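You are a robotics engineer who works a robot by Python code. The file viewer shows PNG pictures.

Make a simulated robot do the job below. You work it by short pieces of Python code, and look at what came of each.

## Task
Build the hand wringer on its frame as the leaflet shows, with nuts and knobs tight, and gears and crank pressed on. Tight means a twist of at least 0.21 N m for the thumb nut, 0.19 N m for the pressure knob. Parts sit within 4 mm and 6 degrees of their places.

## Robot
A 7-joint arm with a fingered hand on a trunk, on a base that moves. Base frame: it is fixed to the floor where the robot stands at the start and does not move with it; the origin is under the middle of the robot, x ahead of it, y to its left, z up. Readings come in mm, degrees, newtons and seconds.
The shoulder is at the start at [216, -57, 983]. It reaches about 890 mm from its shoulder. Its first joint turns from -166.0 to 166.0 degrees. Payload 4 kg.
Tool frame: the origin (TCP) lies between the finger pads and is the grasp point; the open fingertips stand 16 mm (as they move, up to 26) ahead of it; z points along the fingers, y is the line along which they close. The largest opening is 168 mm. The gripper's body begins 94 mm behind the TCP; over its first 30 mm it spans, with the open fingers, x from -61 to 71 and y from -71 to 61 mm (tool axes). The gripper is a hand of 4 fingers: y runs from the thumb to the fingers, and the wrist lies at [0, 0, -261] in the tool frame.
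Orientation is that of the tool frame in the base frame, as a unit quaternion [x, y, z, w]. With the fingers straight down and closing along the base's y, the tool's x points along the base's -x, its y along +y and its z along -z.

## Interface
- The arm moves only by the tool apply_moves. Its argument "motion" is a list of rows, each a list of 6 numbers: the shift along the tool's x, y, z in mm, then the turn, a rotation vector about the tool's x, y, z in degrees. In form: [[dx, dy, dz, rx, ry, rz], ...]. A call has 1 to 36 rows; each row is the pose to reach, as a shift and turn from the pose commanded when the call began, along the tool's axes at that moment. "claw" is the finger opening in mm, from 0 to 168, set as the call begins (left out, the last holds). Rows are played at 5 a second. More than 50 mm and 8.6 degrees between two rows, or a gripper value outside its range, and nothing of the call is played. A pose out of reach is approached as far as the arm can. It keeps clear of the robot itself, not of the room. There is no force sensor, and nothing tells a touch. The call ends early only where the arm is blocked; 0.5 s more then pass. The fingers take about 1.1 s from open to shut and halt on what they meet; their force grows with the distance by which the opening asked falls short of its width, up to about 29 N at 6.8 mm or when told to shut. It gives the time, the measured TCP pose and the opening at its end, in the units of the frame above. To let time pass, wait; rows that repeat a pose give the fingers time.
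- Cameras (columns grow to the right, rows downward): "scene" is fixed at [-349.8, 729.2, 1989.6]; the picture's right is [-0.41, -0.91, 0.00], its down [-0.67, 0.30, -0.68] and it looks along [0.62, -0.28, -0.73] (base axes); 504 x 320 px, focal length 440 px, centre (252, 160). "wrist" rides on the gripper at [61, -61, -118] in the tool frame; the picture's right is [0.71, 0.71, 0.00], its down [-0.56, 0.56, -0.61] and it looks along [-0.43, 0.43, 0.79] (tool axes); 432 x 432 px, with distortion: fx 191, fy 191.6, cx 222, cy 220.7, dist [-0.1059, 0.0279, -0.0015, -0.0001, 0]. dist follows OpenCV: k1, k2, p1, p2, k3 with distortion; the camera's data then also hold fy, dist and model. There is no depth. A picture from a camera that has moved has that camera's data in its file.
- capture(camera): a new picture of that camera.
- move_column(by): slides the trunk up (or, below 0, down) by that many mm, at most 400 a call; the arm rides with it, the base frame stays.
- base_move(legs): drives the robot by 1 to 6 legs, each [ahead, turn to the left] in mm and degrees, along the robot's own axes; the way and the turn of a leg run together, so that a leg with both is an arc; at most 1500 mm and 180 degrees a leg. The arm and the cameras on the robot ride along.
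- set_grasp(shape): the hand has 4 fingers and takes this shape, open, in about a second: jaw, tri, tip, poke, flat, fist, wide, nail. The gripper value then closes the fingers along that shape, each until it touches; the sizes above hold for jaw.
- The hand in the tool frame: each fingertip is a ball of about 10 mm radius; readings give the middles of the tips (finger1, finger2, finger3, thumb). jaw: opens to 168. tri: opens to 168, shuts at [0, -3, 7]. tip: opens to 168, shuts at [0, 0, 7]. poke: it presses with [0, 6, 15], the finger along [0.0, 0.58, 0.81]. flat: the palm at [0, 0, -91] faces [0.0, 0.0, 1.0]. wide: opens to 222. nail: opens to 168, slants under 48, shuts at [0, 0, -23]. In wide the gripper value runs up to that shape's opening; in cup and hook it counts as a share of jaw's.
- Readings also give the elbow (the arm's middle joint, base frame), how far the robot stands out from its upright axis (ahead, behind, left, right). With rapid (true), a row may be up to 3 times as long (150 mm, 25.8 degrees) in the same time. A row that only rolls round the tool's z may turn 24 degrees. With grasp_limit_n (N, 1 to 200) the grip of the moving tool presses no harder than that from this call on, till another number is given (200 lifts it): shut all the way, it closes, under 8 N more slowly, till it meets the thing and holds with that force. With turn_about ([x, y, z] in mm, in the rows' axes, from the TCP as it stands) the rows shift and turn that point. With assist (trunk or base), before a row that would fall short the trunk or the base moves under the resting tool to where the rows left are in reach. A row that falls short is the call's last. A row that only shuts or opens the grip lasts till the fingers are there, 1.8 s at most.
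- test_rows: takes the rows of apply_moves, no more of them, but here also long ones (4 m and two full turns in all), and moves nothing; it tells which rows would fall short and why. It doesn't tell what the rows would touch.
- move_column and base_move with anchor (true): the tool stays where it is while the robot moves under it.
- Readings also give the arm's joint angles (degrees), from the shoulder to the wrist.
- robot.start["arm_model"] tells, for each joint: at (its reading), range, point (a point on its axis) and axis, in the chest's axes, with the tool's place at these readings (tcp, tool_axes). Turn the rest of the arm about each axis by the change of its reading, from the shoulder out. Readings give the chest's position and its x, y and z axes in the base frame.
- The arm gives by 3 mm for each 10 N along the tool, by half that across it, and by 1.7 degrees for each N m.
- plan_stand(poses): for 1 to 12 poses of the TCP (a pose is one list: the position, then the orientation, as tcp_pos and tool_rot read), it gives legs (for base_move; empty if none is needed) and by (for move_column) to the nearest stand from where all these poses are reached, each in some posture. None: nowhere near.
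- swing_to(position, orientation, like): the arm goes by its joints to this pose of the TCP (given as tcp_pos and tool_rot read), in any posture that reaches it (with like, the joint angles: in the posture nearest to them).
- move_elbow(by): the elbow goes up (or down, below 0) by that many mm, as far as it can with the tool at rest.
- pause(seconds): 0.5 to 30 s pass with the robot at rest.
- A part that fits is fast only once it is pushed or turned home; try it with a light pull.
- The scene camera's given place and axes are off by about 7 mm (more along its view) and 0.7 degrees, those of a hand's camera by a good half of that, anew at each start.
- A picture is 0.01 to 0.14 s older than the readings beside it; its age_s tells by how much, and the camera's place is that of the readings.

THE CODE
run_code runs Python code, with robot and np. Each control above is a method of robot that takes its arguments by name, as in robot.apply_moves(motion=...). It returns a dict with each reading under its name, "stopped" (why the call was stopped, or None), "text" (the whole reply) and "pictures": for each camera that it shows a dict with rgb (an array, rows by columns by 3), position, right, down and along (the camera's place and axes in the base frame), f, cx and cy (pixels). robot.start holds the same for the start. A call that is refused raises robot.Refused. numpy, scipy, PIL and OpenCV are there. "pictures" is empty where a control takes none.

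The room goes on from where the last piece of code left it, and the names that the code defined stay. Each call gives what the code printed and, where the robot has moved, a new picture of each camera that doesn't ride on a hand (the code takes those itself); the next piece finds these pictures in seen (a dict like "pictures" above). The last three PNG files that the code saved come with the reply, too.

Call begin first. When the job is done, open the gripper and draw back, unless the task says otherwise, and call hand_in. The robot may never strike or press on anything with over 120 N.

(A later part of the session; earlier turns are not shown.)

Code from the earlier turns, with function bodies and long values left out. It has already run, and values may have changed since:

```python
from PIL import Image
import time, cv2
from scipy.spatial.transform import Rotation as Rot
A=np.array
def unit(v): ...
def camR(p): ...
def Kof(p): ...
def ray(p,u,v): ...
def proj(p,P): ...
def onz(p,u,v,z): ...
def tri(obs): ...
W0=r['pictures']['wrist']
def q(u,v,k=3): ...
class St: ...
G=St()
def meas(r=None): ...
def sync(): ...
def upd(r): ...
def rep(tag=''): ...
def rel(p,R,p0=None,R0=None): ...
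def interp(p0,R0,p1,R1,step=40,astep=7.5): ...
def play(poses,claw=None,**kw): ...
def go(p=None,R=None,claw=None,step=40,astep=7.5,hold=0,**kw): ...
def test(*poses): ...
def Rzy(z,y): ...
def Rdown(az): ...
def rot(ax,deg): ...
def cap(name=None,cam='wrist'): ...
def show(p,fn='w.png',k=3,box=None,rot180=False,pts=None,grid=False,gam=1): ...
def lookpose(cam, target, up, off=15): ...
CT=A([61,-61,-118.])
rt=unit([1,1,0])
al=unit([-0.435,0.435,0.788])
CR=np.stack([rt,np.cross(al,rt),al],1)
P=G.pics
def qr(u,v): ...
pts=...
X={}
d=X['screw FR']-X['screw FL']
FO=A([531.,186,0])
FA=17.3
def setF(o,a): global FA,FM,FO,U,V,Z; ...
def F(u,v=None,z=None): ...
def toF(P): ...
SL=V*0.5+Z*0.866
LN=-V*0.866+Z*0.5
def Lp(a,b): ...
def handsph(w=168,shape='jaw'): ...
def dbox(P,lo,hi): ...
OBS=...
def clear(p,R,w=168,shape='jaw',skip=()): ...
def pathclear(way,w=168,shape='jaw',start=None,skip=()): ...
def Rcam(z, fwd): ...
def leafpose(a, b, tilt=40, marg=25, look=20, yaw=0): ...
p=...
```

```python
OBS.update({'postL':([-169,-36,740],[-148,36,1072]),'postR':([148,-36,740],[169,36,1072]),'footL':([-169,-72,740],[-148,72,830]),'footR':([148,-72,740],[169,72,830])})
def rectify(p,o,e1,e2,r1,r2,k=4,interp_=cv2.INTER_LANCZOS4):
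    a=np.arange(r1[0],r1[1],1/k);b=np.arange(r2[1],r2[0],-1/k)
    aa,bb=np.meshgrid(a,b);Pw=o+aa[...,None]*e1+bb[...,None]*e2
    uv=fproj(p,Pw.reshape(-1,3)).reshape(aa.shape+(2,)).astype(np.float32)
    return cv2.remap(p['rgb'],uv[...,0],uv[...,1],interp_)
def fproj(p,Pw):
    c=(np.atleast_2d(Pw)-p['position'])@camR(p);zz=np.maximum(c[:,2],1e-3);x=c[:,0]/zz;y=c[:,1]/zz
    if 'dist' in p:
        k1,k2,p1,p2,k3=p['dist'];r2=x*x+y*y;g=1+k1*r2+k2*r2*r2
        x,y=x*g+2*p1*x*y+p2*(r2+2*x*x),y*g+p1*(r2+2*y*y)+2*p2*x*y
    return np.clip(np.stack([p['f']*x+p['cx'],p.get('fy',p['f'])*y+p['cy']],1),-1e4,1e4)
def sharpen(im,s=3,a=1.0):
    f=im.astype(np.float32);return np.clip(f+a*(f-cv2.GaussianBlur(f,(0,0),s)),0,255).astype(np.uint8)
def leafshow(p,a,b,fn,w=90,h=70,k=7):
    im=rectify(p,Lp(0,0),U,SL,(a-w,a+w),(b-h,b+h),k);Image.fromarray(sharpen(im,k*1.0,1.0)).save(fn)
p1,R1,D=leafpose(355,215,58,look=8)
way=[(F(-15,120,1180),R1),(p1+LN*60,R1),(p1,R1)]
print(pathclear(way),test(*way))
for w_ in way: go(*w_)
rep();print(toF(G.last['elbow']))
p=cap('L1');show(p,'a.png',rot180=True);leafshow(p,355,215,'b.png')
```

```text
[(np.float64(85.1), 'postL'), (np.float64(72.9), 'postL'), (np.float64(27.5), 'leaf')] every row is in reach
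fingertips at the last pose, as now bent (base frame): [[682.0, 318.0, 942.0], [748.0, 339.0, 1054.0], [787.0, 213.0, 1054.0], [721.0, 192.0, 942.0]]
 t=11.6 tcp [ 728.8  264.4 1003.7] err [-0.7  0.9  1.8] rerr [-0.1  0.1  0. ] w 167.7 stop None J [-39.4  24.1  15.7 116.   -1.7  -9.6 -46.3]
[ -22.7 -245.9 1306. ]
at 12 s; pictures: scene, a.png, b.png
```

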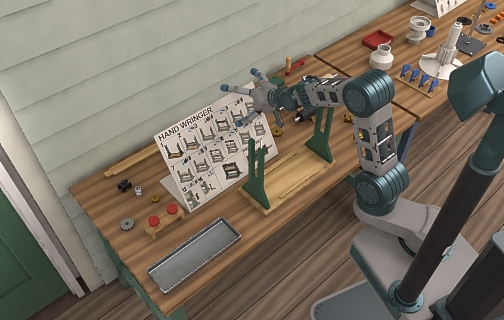

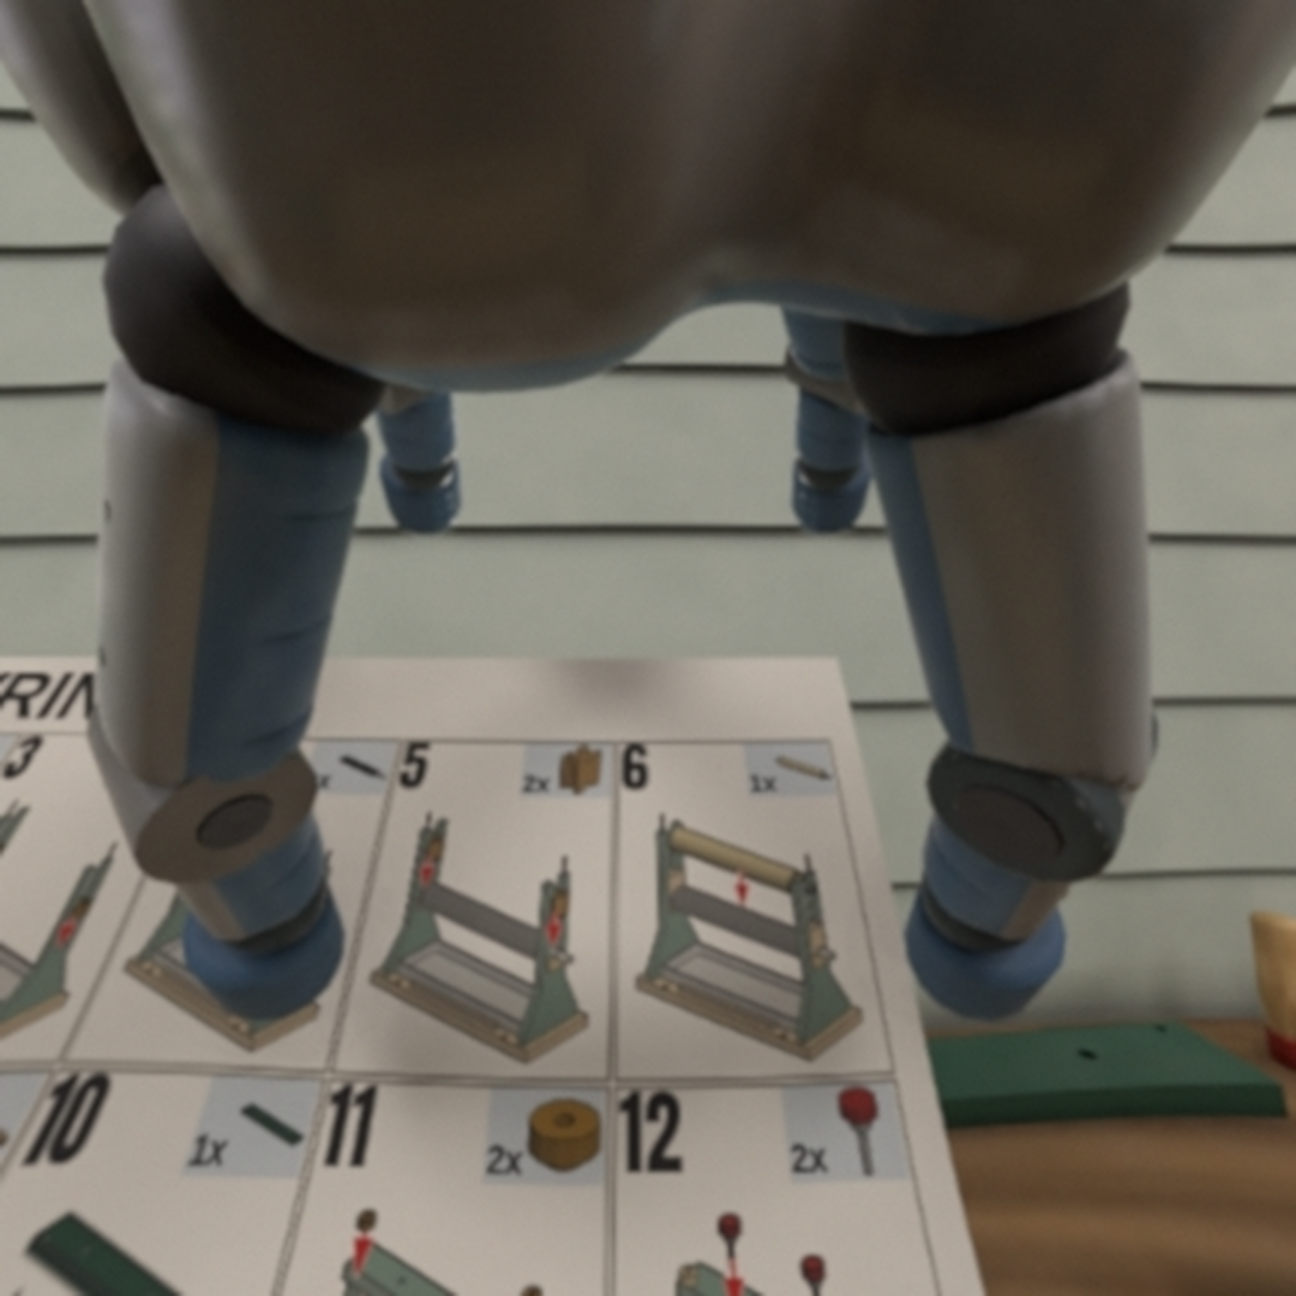

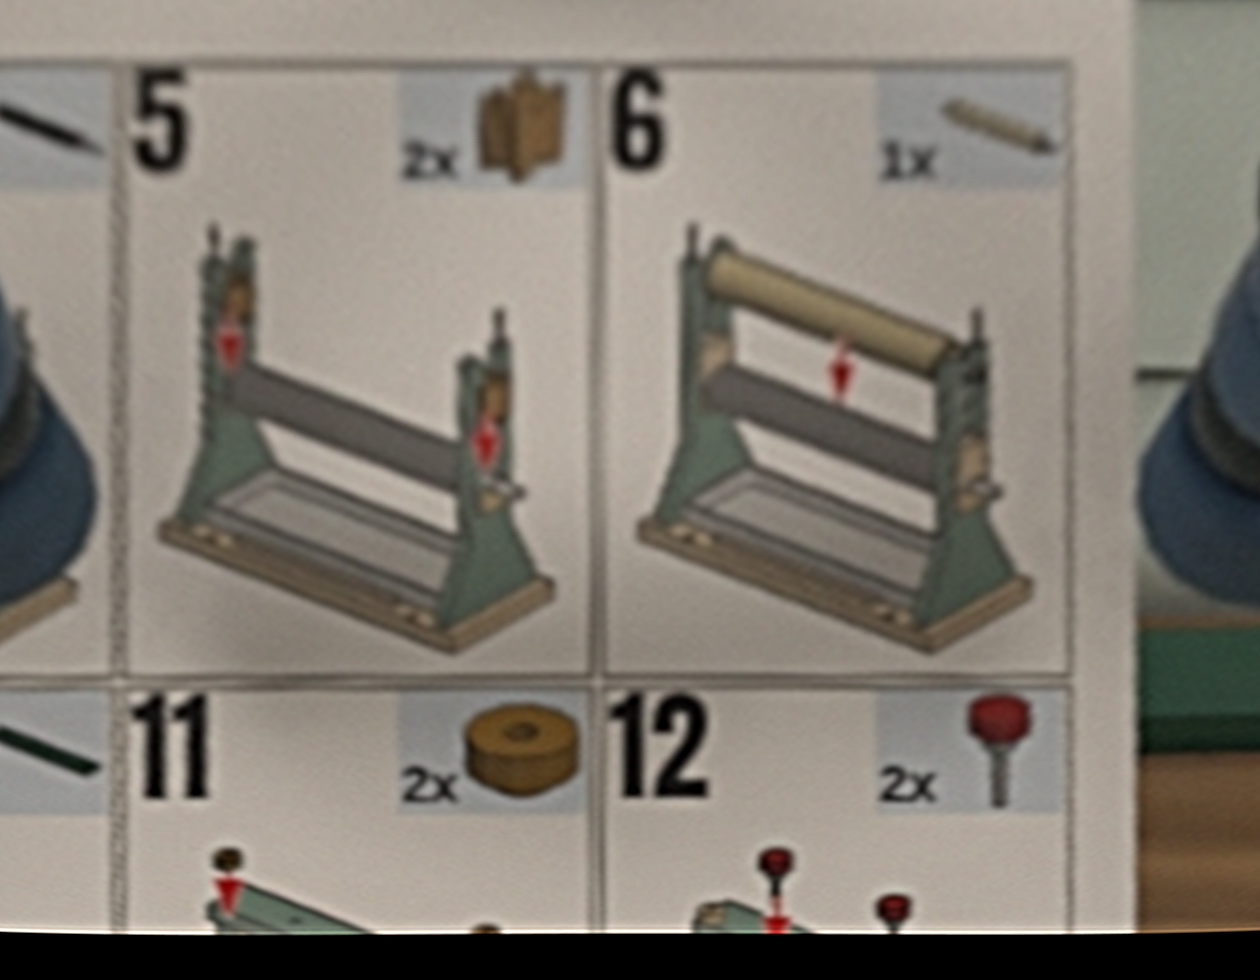

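```python
def readleaf(a,b,fn,tilt=58,yaw=0,marg=22,look=8,w=85,h=52,k=7):
    p1,R1,D=leafpose(a,b,tilt,marg=marg,look=look,yaw=yaw)
    way=[(G.p+LN*15,G.R),(p1+LN*15,R1),(p1,R1)]
    c=pathclear(way);t=test(*way);print(D,c,t[:40])
    if min(c)[0]<15 or 'every row' not in t: print('skip');return
    for w_ in way: go(*w_)
    rep();print('elbow',toF(G.last['elbow']))
    p=cap('L%d_%d'%(a,b));leafshow(p,a,b,fn,w,h,k)
readleaf(352,137,'a.png')
readleaf(352,55,'b.png')
```

```text
165 [(np.float64(35.0), 'leaf'), (np.float64(37.8), 'leaf'), (np.float64(22.8), 'leaf')] every row is in reach
fingertips at the 
 t=13.8 tcp [689.3 255.4 935.6] err [-2.   0.6  1.2] rerr [-0.1 -0.  -0. ] w 167.7 stop None J [-40.2  25.   19.5 128.5  -2.  -25.9 -47. ]
elbow [ -23.5 -231.4 1296.1]
165 [(np.float64(30.3), 'leaf'), (np.float64(37.8), 'leaf'), (np.float64(22.8), 'leaf')] every row is in reach
fingertips at the 
 t=16.2 tcp [650.8 243.1 864.1] err [-1.4  0.5  0.7] rerr [-0.1  0.2 -0.1] w 167.7 stop None J [-40.   25.   29.9 136.7  -2.7 -44.4 -48.2]
elbow [ -20.2 -192.  1271.9]
at 16 s; pictures: scene, a.png, b.png
```

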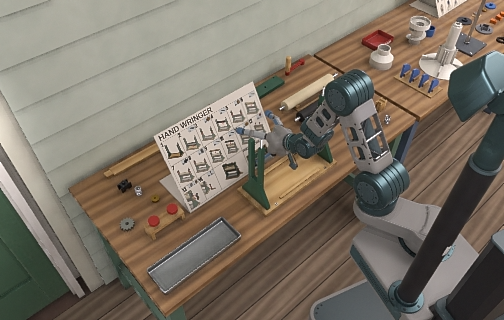

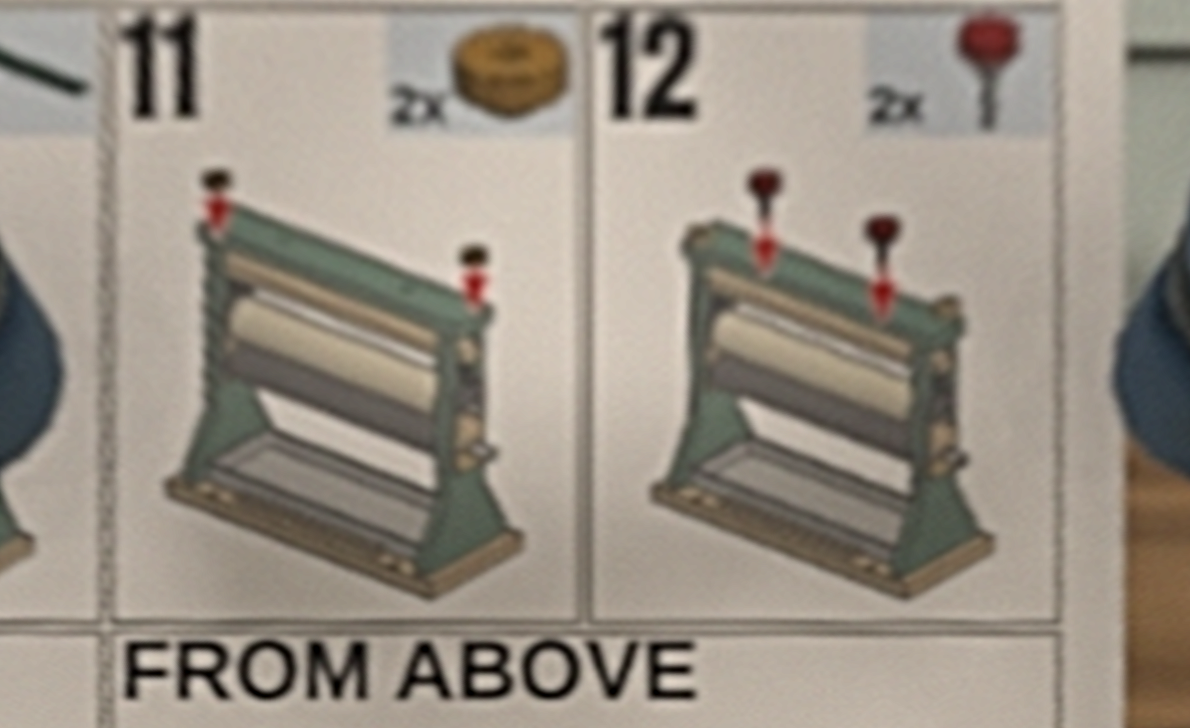

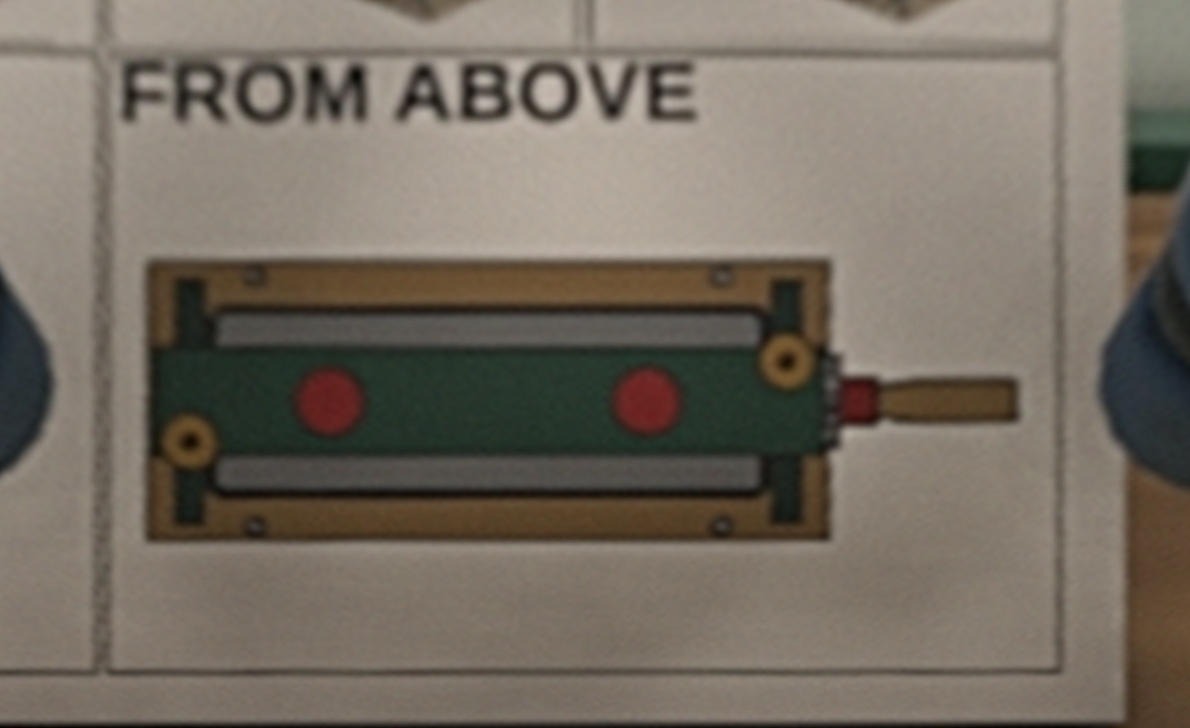

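```python
for b in (55,137,222):
  for yaw in (20,28,35):
    p1,R1,D=leafpose(220,b,58,marg=22,look=8,yaw=yaw);print(b,yaw,D,toF(p1),clear(p1,R1),toF(p1-261*R1[:,2]))
```

```text
55 20 363 [-61.5 -34.1 934.9] (np.float64(22.8), 'postL') [  27.7 -241.8 1065.4]
55 28 333 [-42.2   3.9 915.8] (np.float64(23.0), 'postL') [  80.3 -191.  1038.9]
55 35 291 [-41.7  49.7 893.4] (np.float64(23.5), 'postL') [ 107.9 -130.8 1008.1]
137 20 393 [ -52.   -19.2 1017.5] (np.float64(24.4), 'postL') [  37.2 -226.9 1147.9]
137 28 339 [-39.6  39.9 989. ] (np.float64(23.1), 'postL') [  82.9 -155.  1112.1]
137 35 324 [-24.1  65.1 975.5] (np.float64(22.5), 'postR') [ 125.6 -115.4 1090.2]
222 20 186 [-117.3  203.  1011.7] (np.float64(23.3), 'leaf') [ -28.1   -4.7 1142.1]
222 28 210 [ -95.7  188.8 1016.1] (np.float64(23.0), 'leaf') [  26.7   -6.1 1139.1]
222 35 237 [ -70.6  175.1 1019.9] (np.float64(22.2), 'leaf') [  79.    -5.4 1134.7]
at 16 s; pictures: none, as the robot has not moved
```

```python
MASK=np.zeros((432,432),np.uint8)
cv2.fillPoly(MASK,[A([(3,3),(428,3),(428,88),(315,88),(312,130),(322,170),(307,280),(303,250),(277,250),(277,298),(172,298),(170,250),(138,250),(124,165),(133,115),(125,88),(3,88)])],1)
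def vcam(p,R):
    C=R@CR;d=dict(W0);d.update(position=p+R@CT,right=C[:,0],down=C[:,1],along=C[:,2]);return d
def visible(cam,Pts):
    uv=fproj(cam,Pts);ii=np.round(uv).astype(int)
    if (ii<0).any() or (ii>431).any() or not MASK[ii[:,1],ii[:,0]].all(): return False
    t=np.linspace(0,.95,40)[:,None,None];S=toF((cam['position']+(Pts-cam['position'])*t).reshape(-1,3))
    for n in('postL','postR','footL','footR'):
        if dbox(S,*OBS[n]).min()<0: return False
    return True
rng=np.random.default_rng(0)
def searchleaf(a,b,hw=32,hh=40,side=1,N=4000,marg=22):
    Pts=A([Lp(a+i*hw,b+j*hh) for i in(-1,0,1) for j in(-1,0,1)]);T=Lp(a,b)
    def mk(x):
        tilt,yaw,roll,l1,l2,D=x
        z=rot(SL,yaw)@(-Z*np.cos(np.radians(tilt))+V*np.sin(np.radians(tilt)));R=rot(z,roll)@Rcam(z,SL+V)
        f=R@unit([-1,1,0]);d=unit(z+f*np.tan(np.radians(l1))+np.cross(f,z)*np.tan(np.radians(l2)))
        return T-d*D-R@CT,R
    def sc(x):
        p,R=mk(x);cam=vcam(p,R)
        if abs(x[2])>45 or x[0]>65 or x[0]<0: return -1
        wr=toF(p-261*R[:,2])
        if wr[2]<1150 and (side*(wr[0]+158)<85 or wr[0]>70): return -1
        if not visible(cam,Pts): return -1
        if clear(p,R)[0]<marg: return -1
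        uv=fproj(cam,A([T,T+U,T+SL]));return np.linalg.svd(uv[1:]-uv[0])[1].prod()**.5
    best=(-1,None)
    for i in range(N):
        if best[0]<0 or i<N/3: x=rng.uniform([20,-35,-45,0,-20,150],[65,35,45,45,20,330])
        else: x=best[1]+rng.normal(size=6)*A([4,4,6,3,3,10])*rng.uniform(.1,1)
        v=sc(x)
        if v>best[0]: best=(v,x)
    print(a,b,round(best[0],2),best[1]);return mk(best[1])
cand={}
for a,b in[(250,137),(225,55),(250,222),(182,222),(182,137)]:
    cand[a,b]=searchleaf(a,b,hw=32 if b>60 else 30,N=2500);print(toF(cand[a,b][0]),toF(cand[a,b][0]-261*cand[a,b][1][:,2]),test(cand[a,b])[:30])
```

```text
250 137 1.45 [ 59.5   2.2   7.8   1.5  10.7 167.9]
[-74.6 178.1 945. ] [ -64.6  -46.5 1077.5] every row is in reach
fingerti
225 55 1.2 [ 53.8  11.1  -3.   -2.7  15.8 211.8]
[-69.1 134.7 904.1] [ -19.3  -71.8 1055.7] every row is in reach
fingerti
250 222 1.5 [ 49.1   1.1   0.7   0.   -6.2 164.3]
[-135.2  243.2 1025.6] [-130.1   45.9 1196.4] every row is in reach
fingerti
182 222 1.53 [ 56.    0.2   0.3   0.4  -6.9 161.4]
[-206.5  233.5 1024.5] [-205.7   17.1 1170.4] every row is in reach
fingerti
182 137 1.17 [ 38.7  -4.6  34.1  -0.3 -11.1 201.8]
[-178.3  201.7  978.7] [-198.    39.3 1182.1] every row is in reach
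fingerti
at 16 s; pictures: scene
```

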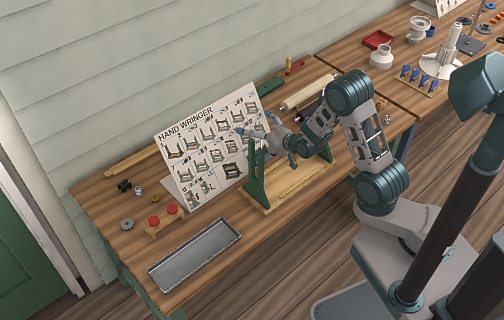

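```python
def safego(way,minc=15,w=None,shape=None,skip=(),**kw):
    w=G.last['grip_width'] if w is None else w; shape=shape or G.last['shape']
    way=[(A(p,float),R) for p,R in way]
    c=pathclear(way,w,shape,skip=skip);t=test(*way)
    if min(c)[0]<minc or 'every row' not in t: print('NOT MOVED',c,t[:400]);return False
    for w_ in way:
        if not go(*w_,**kw): return False
    return True
p1,R1=cand[225,55]
if safego([(G.p+LN*20,G.R),(p1,R1)]):
    rep();p=cap('L225_55');leafshow(p,215,55,'a.png',70,48,7)
    p1,R1=cand[250,137]
    if safego([(p1+LN*15+U*10,R1),(p1,R1)]):
        rep();p=cap('L250_137');leafshow(p,245,137,'b.png',60,48,7)
```

```text
t=17.8 tcp [639.1 292.1 905.2] err [0.  0.1 1.1] rerr [-0.1 -0.2 -0.2] w 167.7 stop None J [-34.3  18.7  19.4 135.7 -13.6 -28.1 -50.7]
 t=19.4 tcp [677.1 309.9 944.7] err [-1.8 -0.3 -0.3] rerr [ 0.1 -0.1 -0.1] w 167.7 stop None J [-47.8  27.1  20.5 125.7   0.9 -25.8 -33.8]
at 19 s; pictures: scene, a.png, b.png
```

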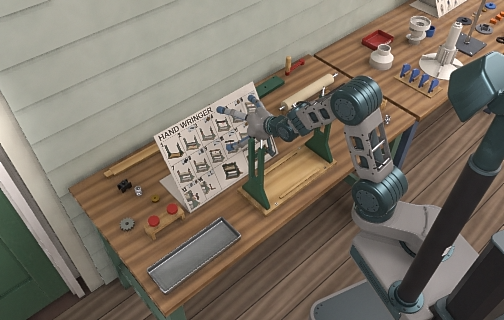

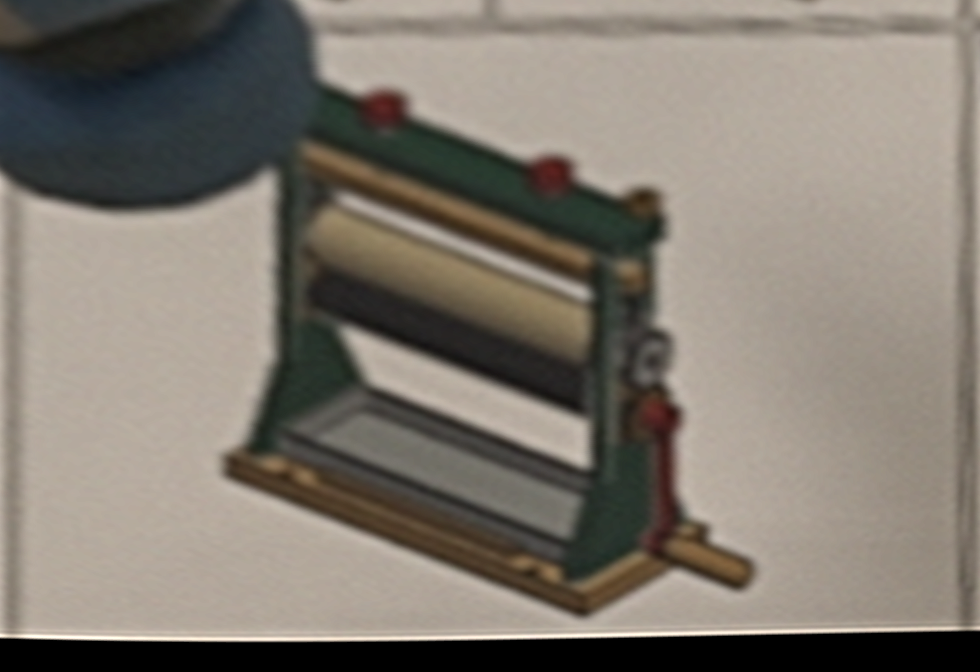

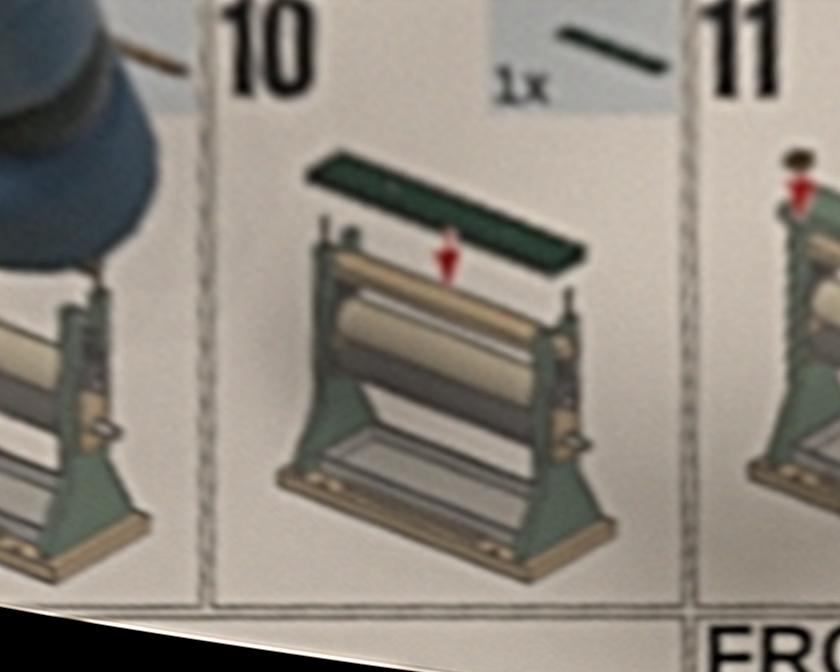

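```python
p1,R1=cand[250,222]
if safego([(G.p+U*25+LN*15,G.R),(G.p+U*25+Z*170,R1),(p1+Z*70,R1),(p1,R1)]):
    rep();print(toF(G.last['elbow']));p=cap('L250_222');leafshow(p,245,225,'a.png',55,48,7)
    p1,R1=cand[182,222]
    if safego([(G.p+Z*25,G.R),(p1+Z*25,R1),(p1,R1)]):
        rep();print(toF(G.last['elbow']));p=cap('L182_222');leafshow(p,178,225,'b.png',55,48,7)
        p1,R1=cand[182,137]
        if safego([(G.p+Z*25,G.R),(p1+Z*35,R1),(p1,R1)]):
            rep();print(toF(G.last['elbow']));p=cap('L182_137');leafshow(p,178,137,'c.png',55,48,7)
```

```text
t=23.6 tcp [ 722.3  387.2 1026.6] err [-0.7 -0.2  1. ] rerr [ 0.1 -0.1  0.1] w 167.7 stop None J [-48.5  18.6  24.7  90.6   8.6  15.7 -38. ]
[ -82.1 -227.8 1285.8]
 t=25.9 tcp [ 692.3  453.8 1023.6] err [-0.3  1.2 -0.9] rerr [ 0.3 -0.2 -0.2] w 167.7 stop None J [-55.7  15.3  27.6  92.3  19.1   5.8 -33.1]
[-125.7 -234.  1277.7]
 t=28.9 tcp [669.  416.7 977.5] err [-1.5  0.5 -1.2] rerr [-0.1 -0.   0.1] w 167.7 stop None J [-55.   16.3  30.4  85.4  19.6  27.4  -3.5]
[-123.  -220.4 1273. ]
at 29 s; pictures: scene, a.png, b.png, c.png
```

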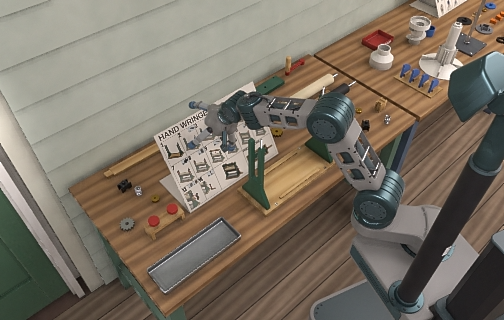

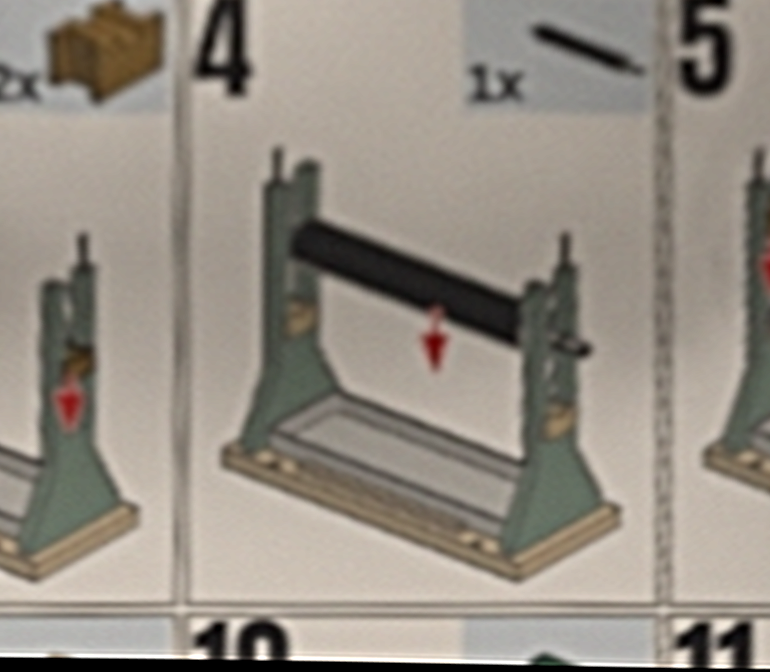

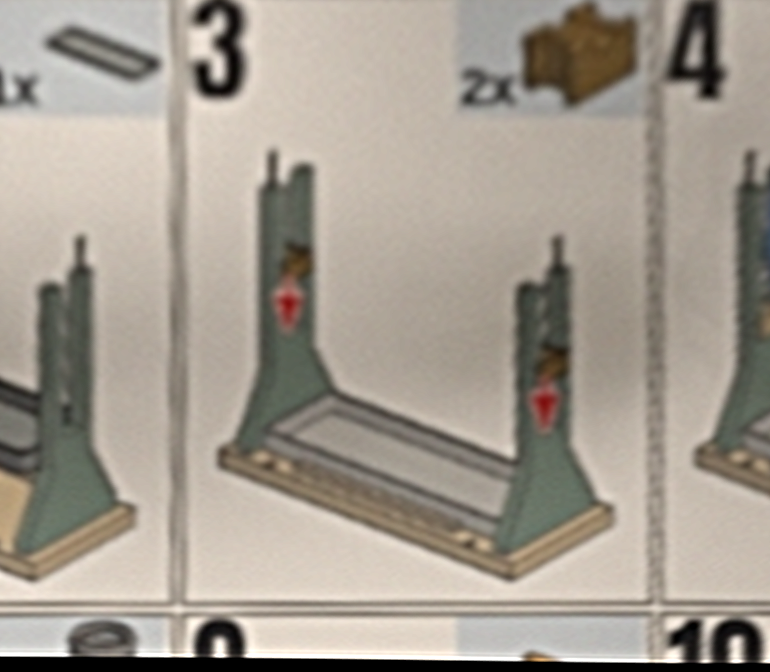

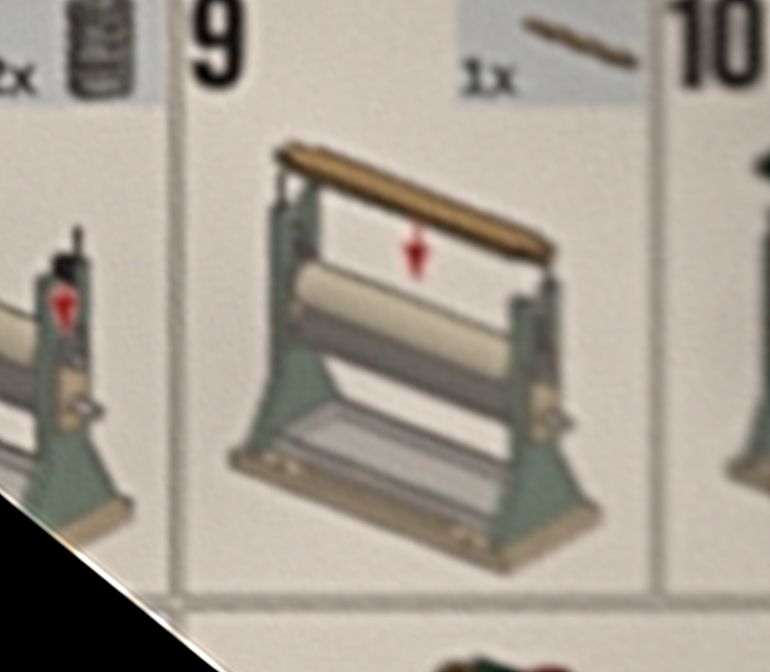

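```python
OBS['knobs']=([-510,100,740],[-385,150,805])
p1,R1,D=leafpose(78,222,58,marg=22,look=6)
if safego([(G.p+Z*70,G.R),(p1+Z*50,R1),(p1,R1)]):
    rep();print(toF(G.last['elbow']));p=cap('L78_222');leafshow(p,78,225,'a.png',80,48,7)
    readleaf(78,137,'b.png',w=80,h=48)
```

```text
t=32.3 tcp [ 656.8  531.2 1010. ] err [-1.1 -0.2 -0.6] rerr [ 0.1 -0.  -0.1] w 167.7 stop None J [-61.8  11.2  35.6  84.2  28.    6.2 -28.9]
[-179.4 -235.2 1255.2]
165 [(np.float64(29.5), 'leaf'), (np.float64(35.6), 'leaf'), (np.float64(22.8), 'leaf')] every row is in reach
fingertips at the 
 t=35.8 tcp [608.1 517.3 934.7] err [-1.8  0.9  0.3] rerr [ 0.1 -0.  -0.1] w 167.7 stop None J [-65.4  11.9  37.  100.2  30.4  -8.1 -18.9]
elbow [-197.3 -244.1 1250. ]
at 36 s; pictures: scene, a.png, b.png
```

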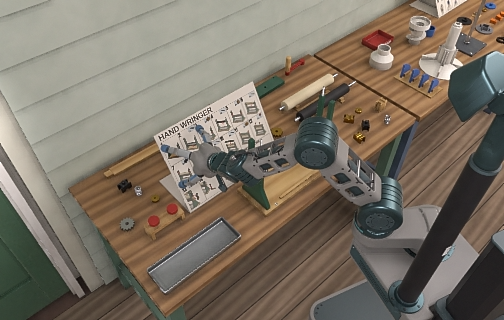

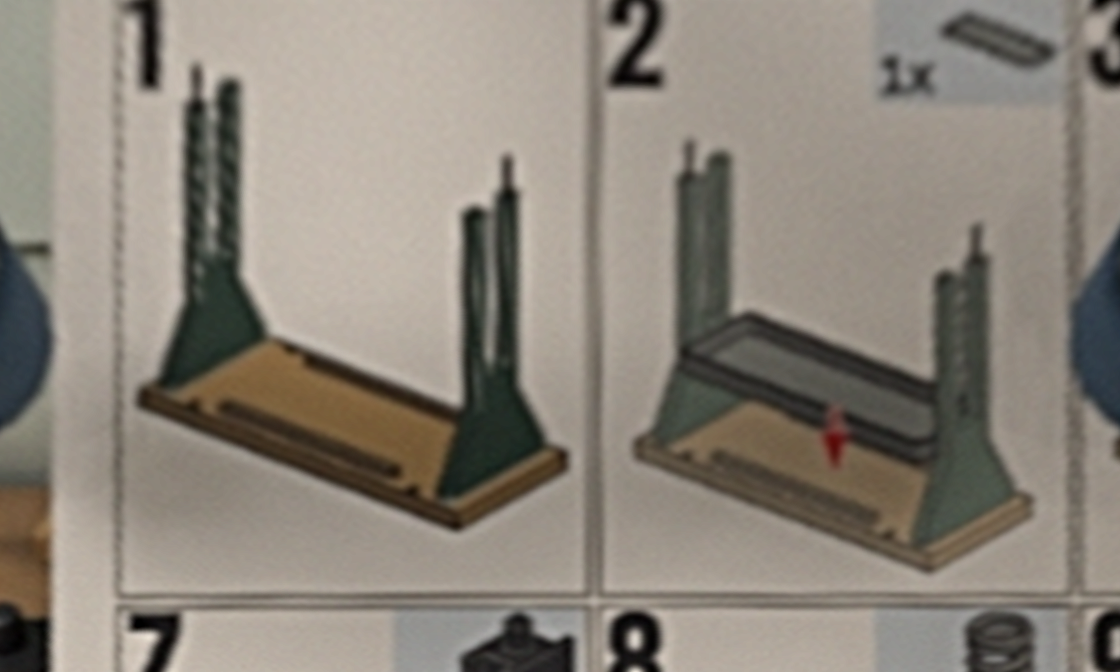

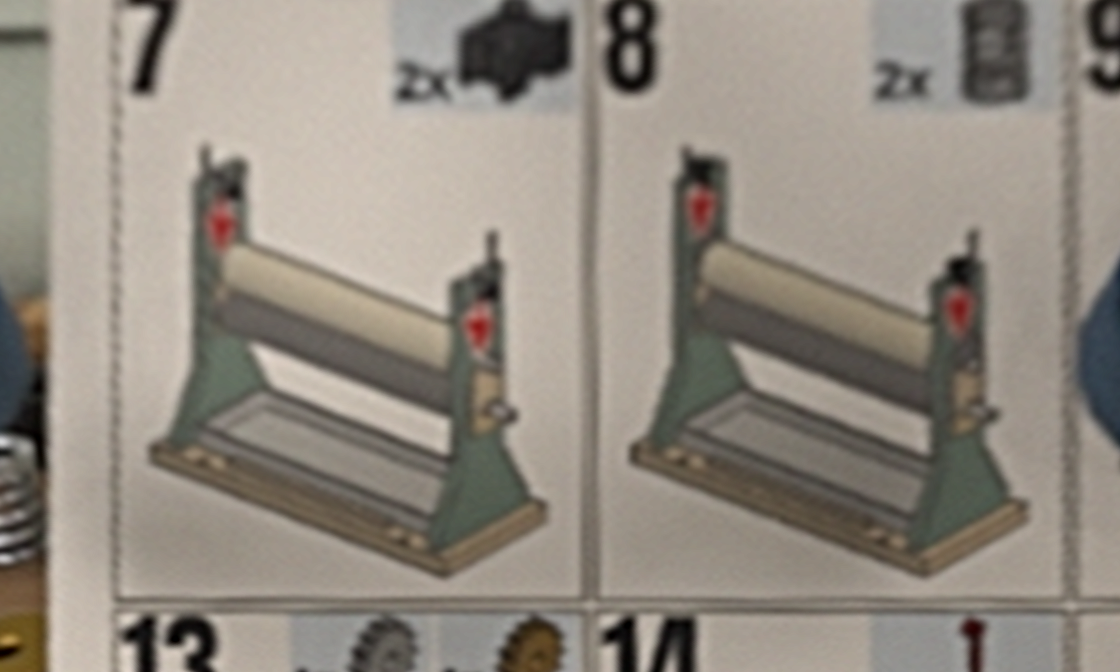

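```python
readleaf(80,58,'a.png',w=80,h=48,k=8,look=6)
```

```text
183 [(np.float64(30.3), 'leaf'), (np.float64(30.9), 'knobs'), (np.float64(22.0), 'knobs')] every row is in reach
fingertips at the 
 t=38.1 tcp [559.7 498.8 879. ] err [ 0.1  0.1 -0.1] rerr [ 0.1  0.1 -0.1] w 167.7 stop None J [-69.8  12.8  40.3 111.4  34.9 -18.8  -8.4]
elbow [-221.3 -252.3 1239.1]
at 38 s; pictures: scene, a.png
```

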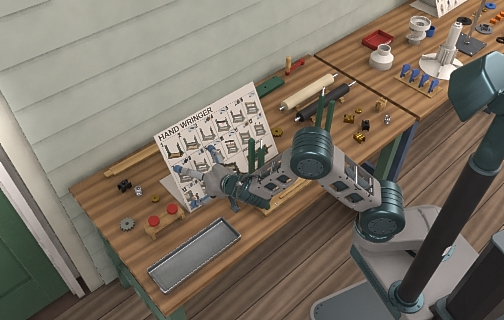

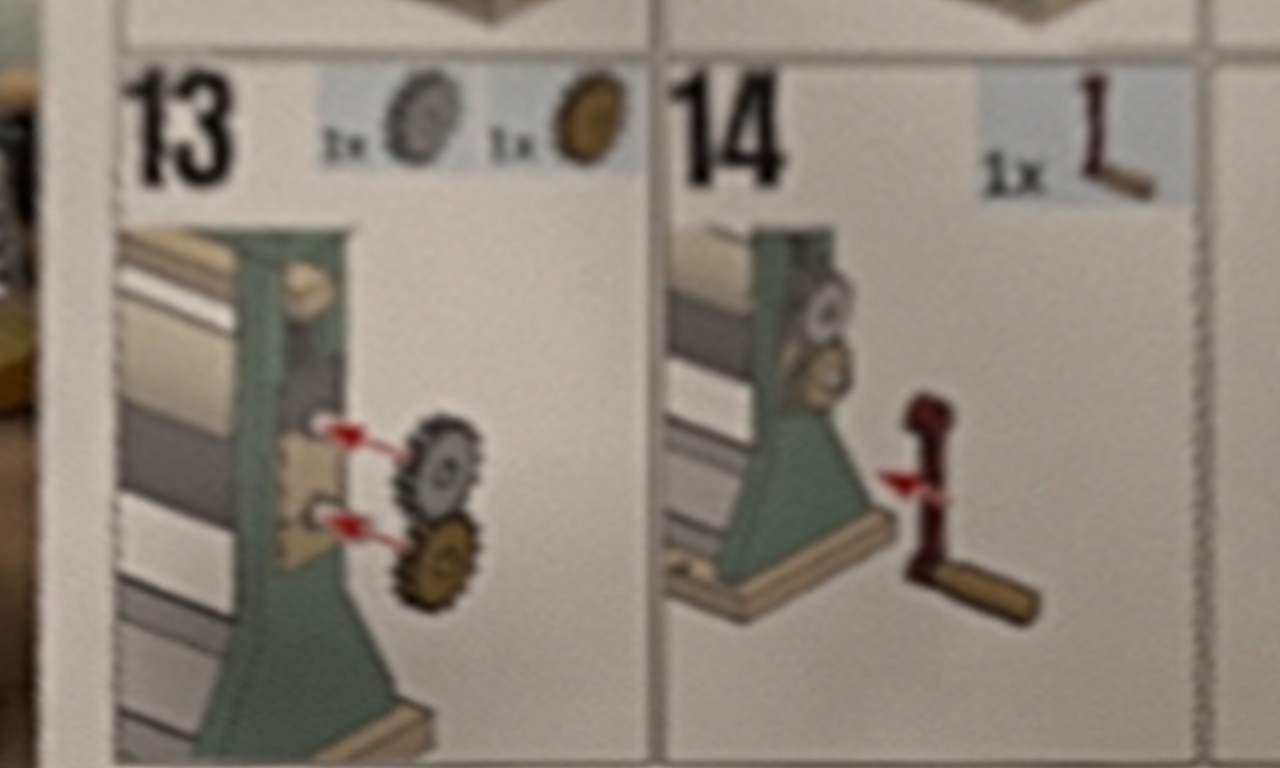

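```python
print(G.last['text'])
Rd=lambda a=0: Rdown(FA+45+a)   # a=0: camera on the robot's side, looking away
safego([(G.p+LN*40,G.R),(F(-330,-80,980),Rd())]);rep()
p=cap('ov4');show(p,'a.png',k=2.5,grid=True)
print(tri([(P['ov1'],*qr(617,1113)),(P['ov2'],*q(618,176)),(P['ov3'],*q(780,134)),(W0,*q(682,243))]))
print(G.last['stands out'])
```

```text
clock: 38.1
tcp_pos: [559.7, 498.8, 879.0]
tool_rot: [0.211, 0.849, 0.251, 0.414]
grip_width: 167.7
shape: jaw
fingertips: [[92.5, -0.7, 7.3], [-0.1, 93.0, 7.4], [-92.5, -0.7, 6.9], [-0.3, -93.2, 6.9]]
joint angles: [-69.8, 12.8, 40.3, 111.4, 34.9, -18.8, -8.4]
elbow: [224.3, 322.3, 1239.1]
joints allow a turn about the tool's z of: [200.0, -170.0]
trunk travel left (down, up): [-547.0, 43.0]
robot x, y, heading: [1.4, -1.5, -0.1]
stands out: [631.0, 255.0, 590.0, 267.0]
chest position: [0.3, 0.6, 1062.7]
chest axes: [[1.0, 0.0, 0.0003], [0.0, 1.0, -0.0001], [-0.0003, 0.0001, 1.0]]
 t=41.0 tcp [356.  476.6 979. ] err [-0.5 -0.7 -1. ] rerr [-0.3 -0.2 -0.1] w 167.7 stop None J [-67.9  13.6  18.2  91.2   0.7  70.6  -8.6]
(array([233.3, 207. , 217.4]), array([7.8, 6. , 2.1, 6.1]))
[453.0, 255.0, 574.0, 267.0]
at 41 s; pictures: scene, a.png
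```

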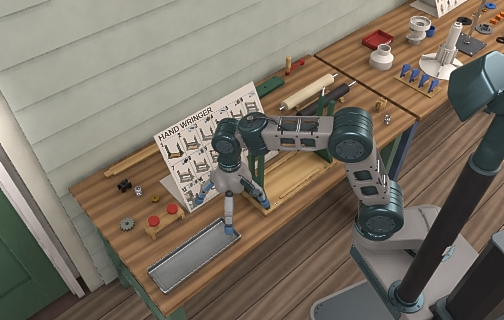

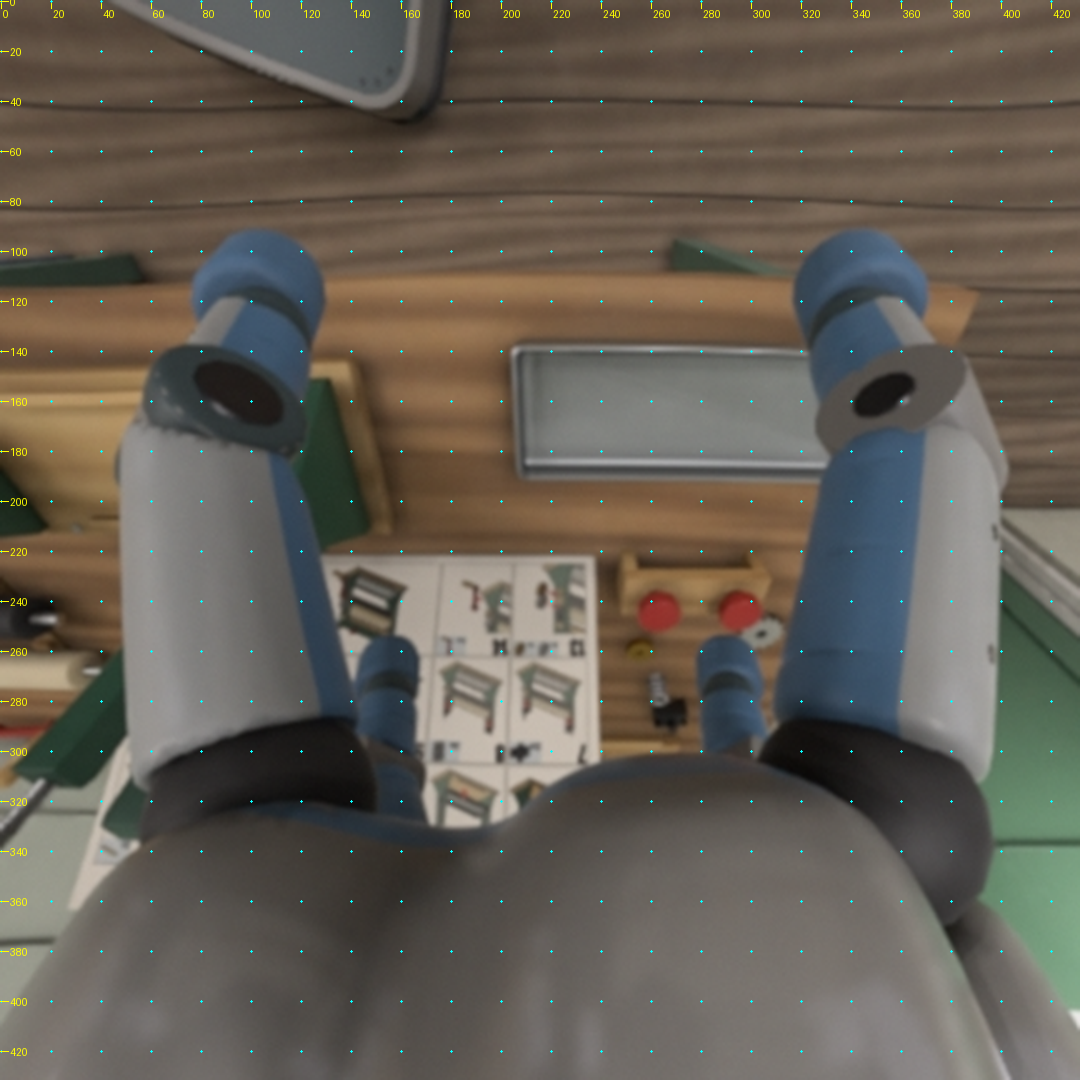

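```python
def cap(name=None,cam='wrist'):
    p=robot.capture(camera=cam)['pictures'][cam]; p=dict(p); p['tool']=meas(); p['cmd']=(G.p.copy(),G.R.copy()); p['J']=A(G.last['joint angles']);p['w']=G.last['grip_width']
    if name: G.pics[name]=p
    return p
safego([(F(-330,-80,1150),Rd()),(F(-80,100,1150),Rd())]);rep()
rng=np.random.default_rng(1)
cal=[]
rolls=[0,30,60,90,120,150,120,80,40,0,-30,-60,-90,-120,-150,-120,-80,-40,0,0]
for i,ro in enumerate(rolls):
    for tr in range(200):
        T=Lp(rng.uniform(250,350),rng.uniform(130,190))
        tv=rng.uniform(0,55);tu=rng.uniform(-30,30)
        z=unit(-Z+V*np.tan(np.radians(tv))+U*np.tan(np.radians(tu)));R=rot(z,ro)@Rcam(z,SL+V)
        l=np.radians(rng.uniform(5,40));d=z*np.cos(l)+(R@unit([-1,1,0]))*np.sin(l)
        if -d@LN<0.72: continue
        p_=T-d*rng.uniform(230,350)-R@CT
        if toF(p_-261*R[:,2])[2]<1190 or clear(p_,R)[0]<35: continue
        if np.degrees(Rot.from_matrix(R@G.R.T).magnitude())>70: continue
        if pathclear([(p_,R)])[0][0]<30: continue
        if 'every row' in test((p_,R)): break
    else:
        print('none',ro);continue
    if not go(p_,R): break
    rep(str(ro));cap('c%d'%i);cal.append('c%d'%i)
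im=np.concatenate([np.concatenate([cv2.resize(P[n]['rgb'],(216,216),interpolation=cv2.INTER_AREA) for n in (cal+cal)[j:j+5]],1) for j in range(0,20,5)],0);Image.fromarray(im).save('a.png')
```

```text
NOT MOVED [(np.float64(83.6), 'postL'), (np.float64(60.0), 'postL')] would fall short: row 2 (row 2: joint 6 at its end (1 is at the shoulder); short by 61.0 mm and 0.0 degrees; no clear posture reaches the last pose from here; it does with the base 100.0 mm ahead and 0.0 to the left; it does with the tool turned by [13.0, -7.0, 0.0] degrees about the base axes; with assist the robot looks for a place from which the rows are in reach)
fingertips at the last pose, a
 t=41.0 tcp [356.  476.6 979. ] err [-0.5 -0.7 -1. ] rerr [-0.3 -0.2 -0.1] w 167.7 stop None J [-67.9  13.6  18.2  91.2   0.7  70.6  -8.6]
none 0
none 30
none 60
none 90
none 120
none 150
none 120
none 80
none 40
none 0
none -30
none -60
none -90
none -120
none -150
none -120
none -80
none -40
none 0
none 0
Traceback (most recent call last):
  File "code17", line 26, in <module>
    im=np.concatenate([np.concatenate([cv2.resize(P[n]['rgb'],(216,216),interpolation=cv2.INTER_AREA) for n in (cal+cal)[j:j+5]],1) for j in range(0,20,5)],0);Image.fromarray(im).save('a.png')
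                       ~~~~~~~~~~~~~~^^^^^^^^^^^^^^^^^^^^^^^^^^^^^^^^^^^^^^^^^^^^^^^^^^^^^^^^^^^^^^^^^^^^^^^^^^^^^^^^^^^^^^^^^^^^^^
ValueError: need at least one array to concatenate
at 41 s; pictures: scene
```

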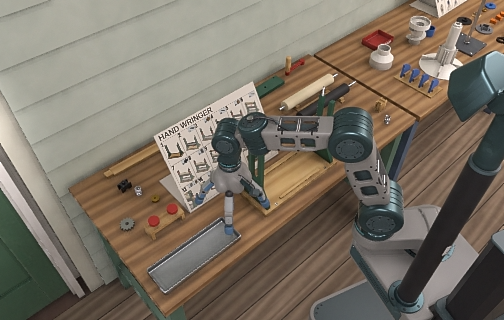

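```python
def Rt(tv=0,a=0,tu=0):
    z=unit(-Z+V*np.tan(np.radians(tv))+U*np.tan(np.radians(tu)));return rot(-z,a)@Rcam(z,V+Z*.3*np.sign(tv)*0)
ok=safego([(F(-330,-60,1150),Rt(20)),(F(-80,100,1150),Rt(25))]);rep()
cal=[]
for i,ro in enumerate(rolls if ok else []):
    for tr in range(300):
        T=Lp(rng.uniform(250,350),rng.uniform(130,190))
        tv=rng.uniform(0,55);tu=rng.uniform(-30,30)
        z=unit(-Z+V*np.tan(np.radians(tv))+U*np.tan(np.radians(tu)));R=rot(z,ro)@Rcam(z,SL+V)
        l=np.radians(rng.uniform(5,40));d=z*np.cos(l)+(R@unit([-1,1,0]))*np.sin(l)
        if -d@LN<0.72: continue
        p_=T-d*rng.uniform(230,350)-R@CT
        if toF(p_-261*R[:,2])[2]<1190 or clear(p_,R)[0]<35: continue
        if np.degrees(Rot.from_matrix(R@G.R.T).magnitude())>70: continue
        if pathclear([(p_,R)])[0][0]<30: continue
        if 'every row' in test((p_,R)): break
    else:
        print('none',ro);continue
    if not go(p_,R): break
    rep(str(ro));cap('c%d'%i);cal.append('c%d'%i)
im=np.concatenate([np.concatenate([cv2.resize(P[n]['rgb'],(216,216),interpolation=cv2.INTER_AREA) for n in (cal*9)[j:j+5]],1) for j in range(0,20,5)],0);Image.fromarray(im).save('a.png')
```

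```text
t=46.6 tcp [ 601.1  295.  1150.2] err [-1.6  2.9  0.2] rerr [ 0.2 -0.1  0.2] w 167.7 stop None J [-78.6  71.3  31.4  39.9 -37.   82.5 -17.4]
0 t=48.1 tcp [ 647.2  191.1 1082.3] err [-2.1 -0.6 -1. ] rerr [-0.   0.   0.1] w 167.7 stop None J [-43.9  58.5  27.2  64.  -68.9  59.9 -14.2]
30 t=49.8 tcp [ 637.4  261.8 1063.4] err [-1.1 -0.5 -0.2] rerr [-0.1 -0.  -0.4] w 167.7 stop None J [-26.7  13.9  30.1  57.5 -49.   80.8  27.1]
60 t=51.7 tcp [ 592.3  247.3 1050.4] err [ 0.1  0.6 -1.5] rerr [0.1 0.1 0.1] w 167.7 stop None J [-61.8  70.9   6.8 104.1 -37.2  37.1  16.4]
90 t=53.2 tcp [ 657.   259.7 1004.7] err [ 0.1  1.5 -0. ] rerr [-0.1 -0.2  0. ] w 167.7 stop None J [-62.8  57.   20.6  90.1 -12.3  39.6  42.8]
120 t=54.7 tcp [616.  239.4 988.3] err [-2.  -1.3 -0.6] rerr [-0.2 -0.1 -0.3] w 167.7 stop None J [-66.6  64.2  14.4 102.5 -13.   33.3  69.4]
150 t=56.0 tcp [ 607.9  251.5 1015.5] err [-1.4  0.7 -0.2] rerr [ 0.   0.3 -0.3] w 167.7 stop None J [-73.3  64.6   9.8 105.7  -2.7  28.   99.3]
120 t=57.4 tcp [ 597.   217.1 1041.8] err [ 0.  -0.5  0. ] rerr [-0.2 -0.2  0. ] w 167.7 stop None J [-59.6  73.7   3.9 112.2 -36.7  29.2  69.4]
80 t=59.2 tcp [ 668.7  187.4 1016. ] err [-0.5  0.8  0.2] rerr [-0.3 -0.1  0.1] w 167.7 stop None J [-32.   42.2  33.5  67.5 -61.2  60.   57.9]
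40 t=60.9 tcp [ 645.3  231.4 1007.9] err [-0.1 -1.1 -0.8] rerr [ 0.2 -0.1 -0.2] w 167.7 stop None J [-55.8  64.5  31.2  72.6 -48.7  55.4   8.4]
0 t=62.6 tcp [ 626.3  234.  1031.7] err [ 0.7 -0.1 -0.1] rerr [ 0.2  0.1 -0.1] w 167.7 stop None J [-56.8  72.4  33.5  69.6 -67.4  51.6 -23. ]
-30 t=64.8 tcp [ 614.6  277.9 1060.9] err [-0.9 -1.1 -0.6] rerr [-0.2 -0.2  0.3] w 167.7 stop None J [ -74.2   49.9   33.2   53.9   40.8   71.9 -105.8]
-60 t=66.0 tcp [ 634.3  229.1 1036. ] err [ 0.6 -0.4  2.2] rerr [0.2 0.2 0.1] w 167.7 stop None J [ -61.7   35.    30.6   65.2   49.9   63.  -137.5]
-90 t=67.8 tcp [ 615.1  230.7 1007.1] err [-0.6 -0.2 -0.5] rerr [-0.2  0.1  0.4] w 167.7 stop None J [ -71.2   77.9   13.8  102.2  -26.    29.9 -141.1]
-120 t=69.3 tcp [ 599.4  238.2 1080.4] err [-0.6 -2.2  0.5] rerr [-0.4  0.1  0.3] w 167.7 stop None J [ -62.3   67.2   11.6   85.6  -36.6   55.7 -155.2]
-150 t=71.0 tcp [ 616.3  198.8 1048. ] err [-2.  -0.4 -1. ] rerr [ 0.1  0.  -0. ] w 167.7 stop None J [-111.6  123.4   52.9   29.3  -51.9   57.5 -172.2]
-120 t=72.4 tcp [ 606.2  222.1 1032.1] err [-0.8 -0.1  0. ] rerr [-0.1 -0.2 -0.3] w 167.7 stop None J [-103.7  116.8   48.    42.   -56.6   53.5 -142.3]
-80 t=74.0 tcp [606.3 237.8 991.7] err [-1.4 -0.6 -1.6] rerr [0.1 0.1 0.3] w 167.7 stop None J [-130.6  118.    49.2   48.3    7.7   46.  -135.4]
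-40 t=75.8 tcp [ 650.5  223.1 1079.1] err [-0.4 -0.2  0.5] rerr [-0.2 -0.2 -0.2] w 167.7 stop None J [-50.2  63.6  31.8  58.5 -70.9  57.1 -50.9]
0 t=77.5 tcp [ 641.3  261.2 1007.8] err [-1.5 -1.5 -0.9] rerr [-0.   0.1 -0.1] w 167.7 stop None J [-83.9  85.3  35.   66.7 -27.3  50.8 -40.6]
0 t=78.5 tcp [ 661.8  278.9 1030. ] err [-0.9 -1.6  0.5] rerr [0.2 0.1 0.1] w 167.7 stop None J [-78.8  65.1  40.3  50.7   7.1  67.  -54.4]
at 78 s; pictures: scene, a.png
```

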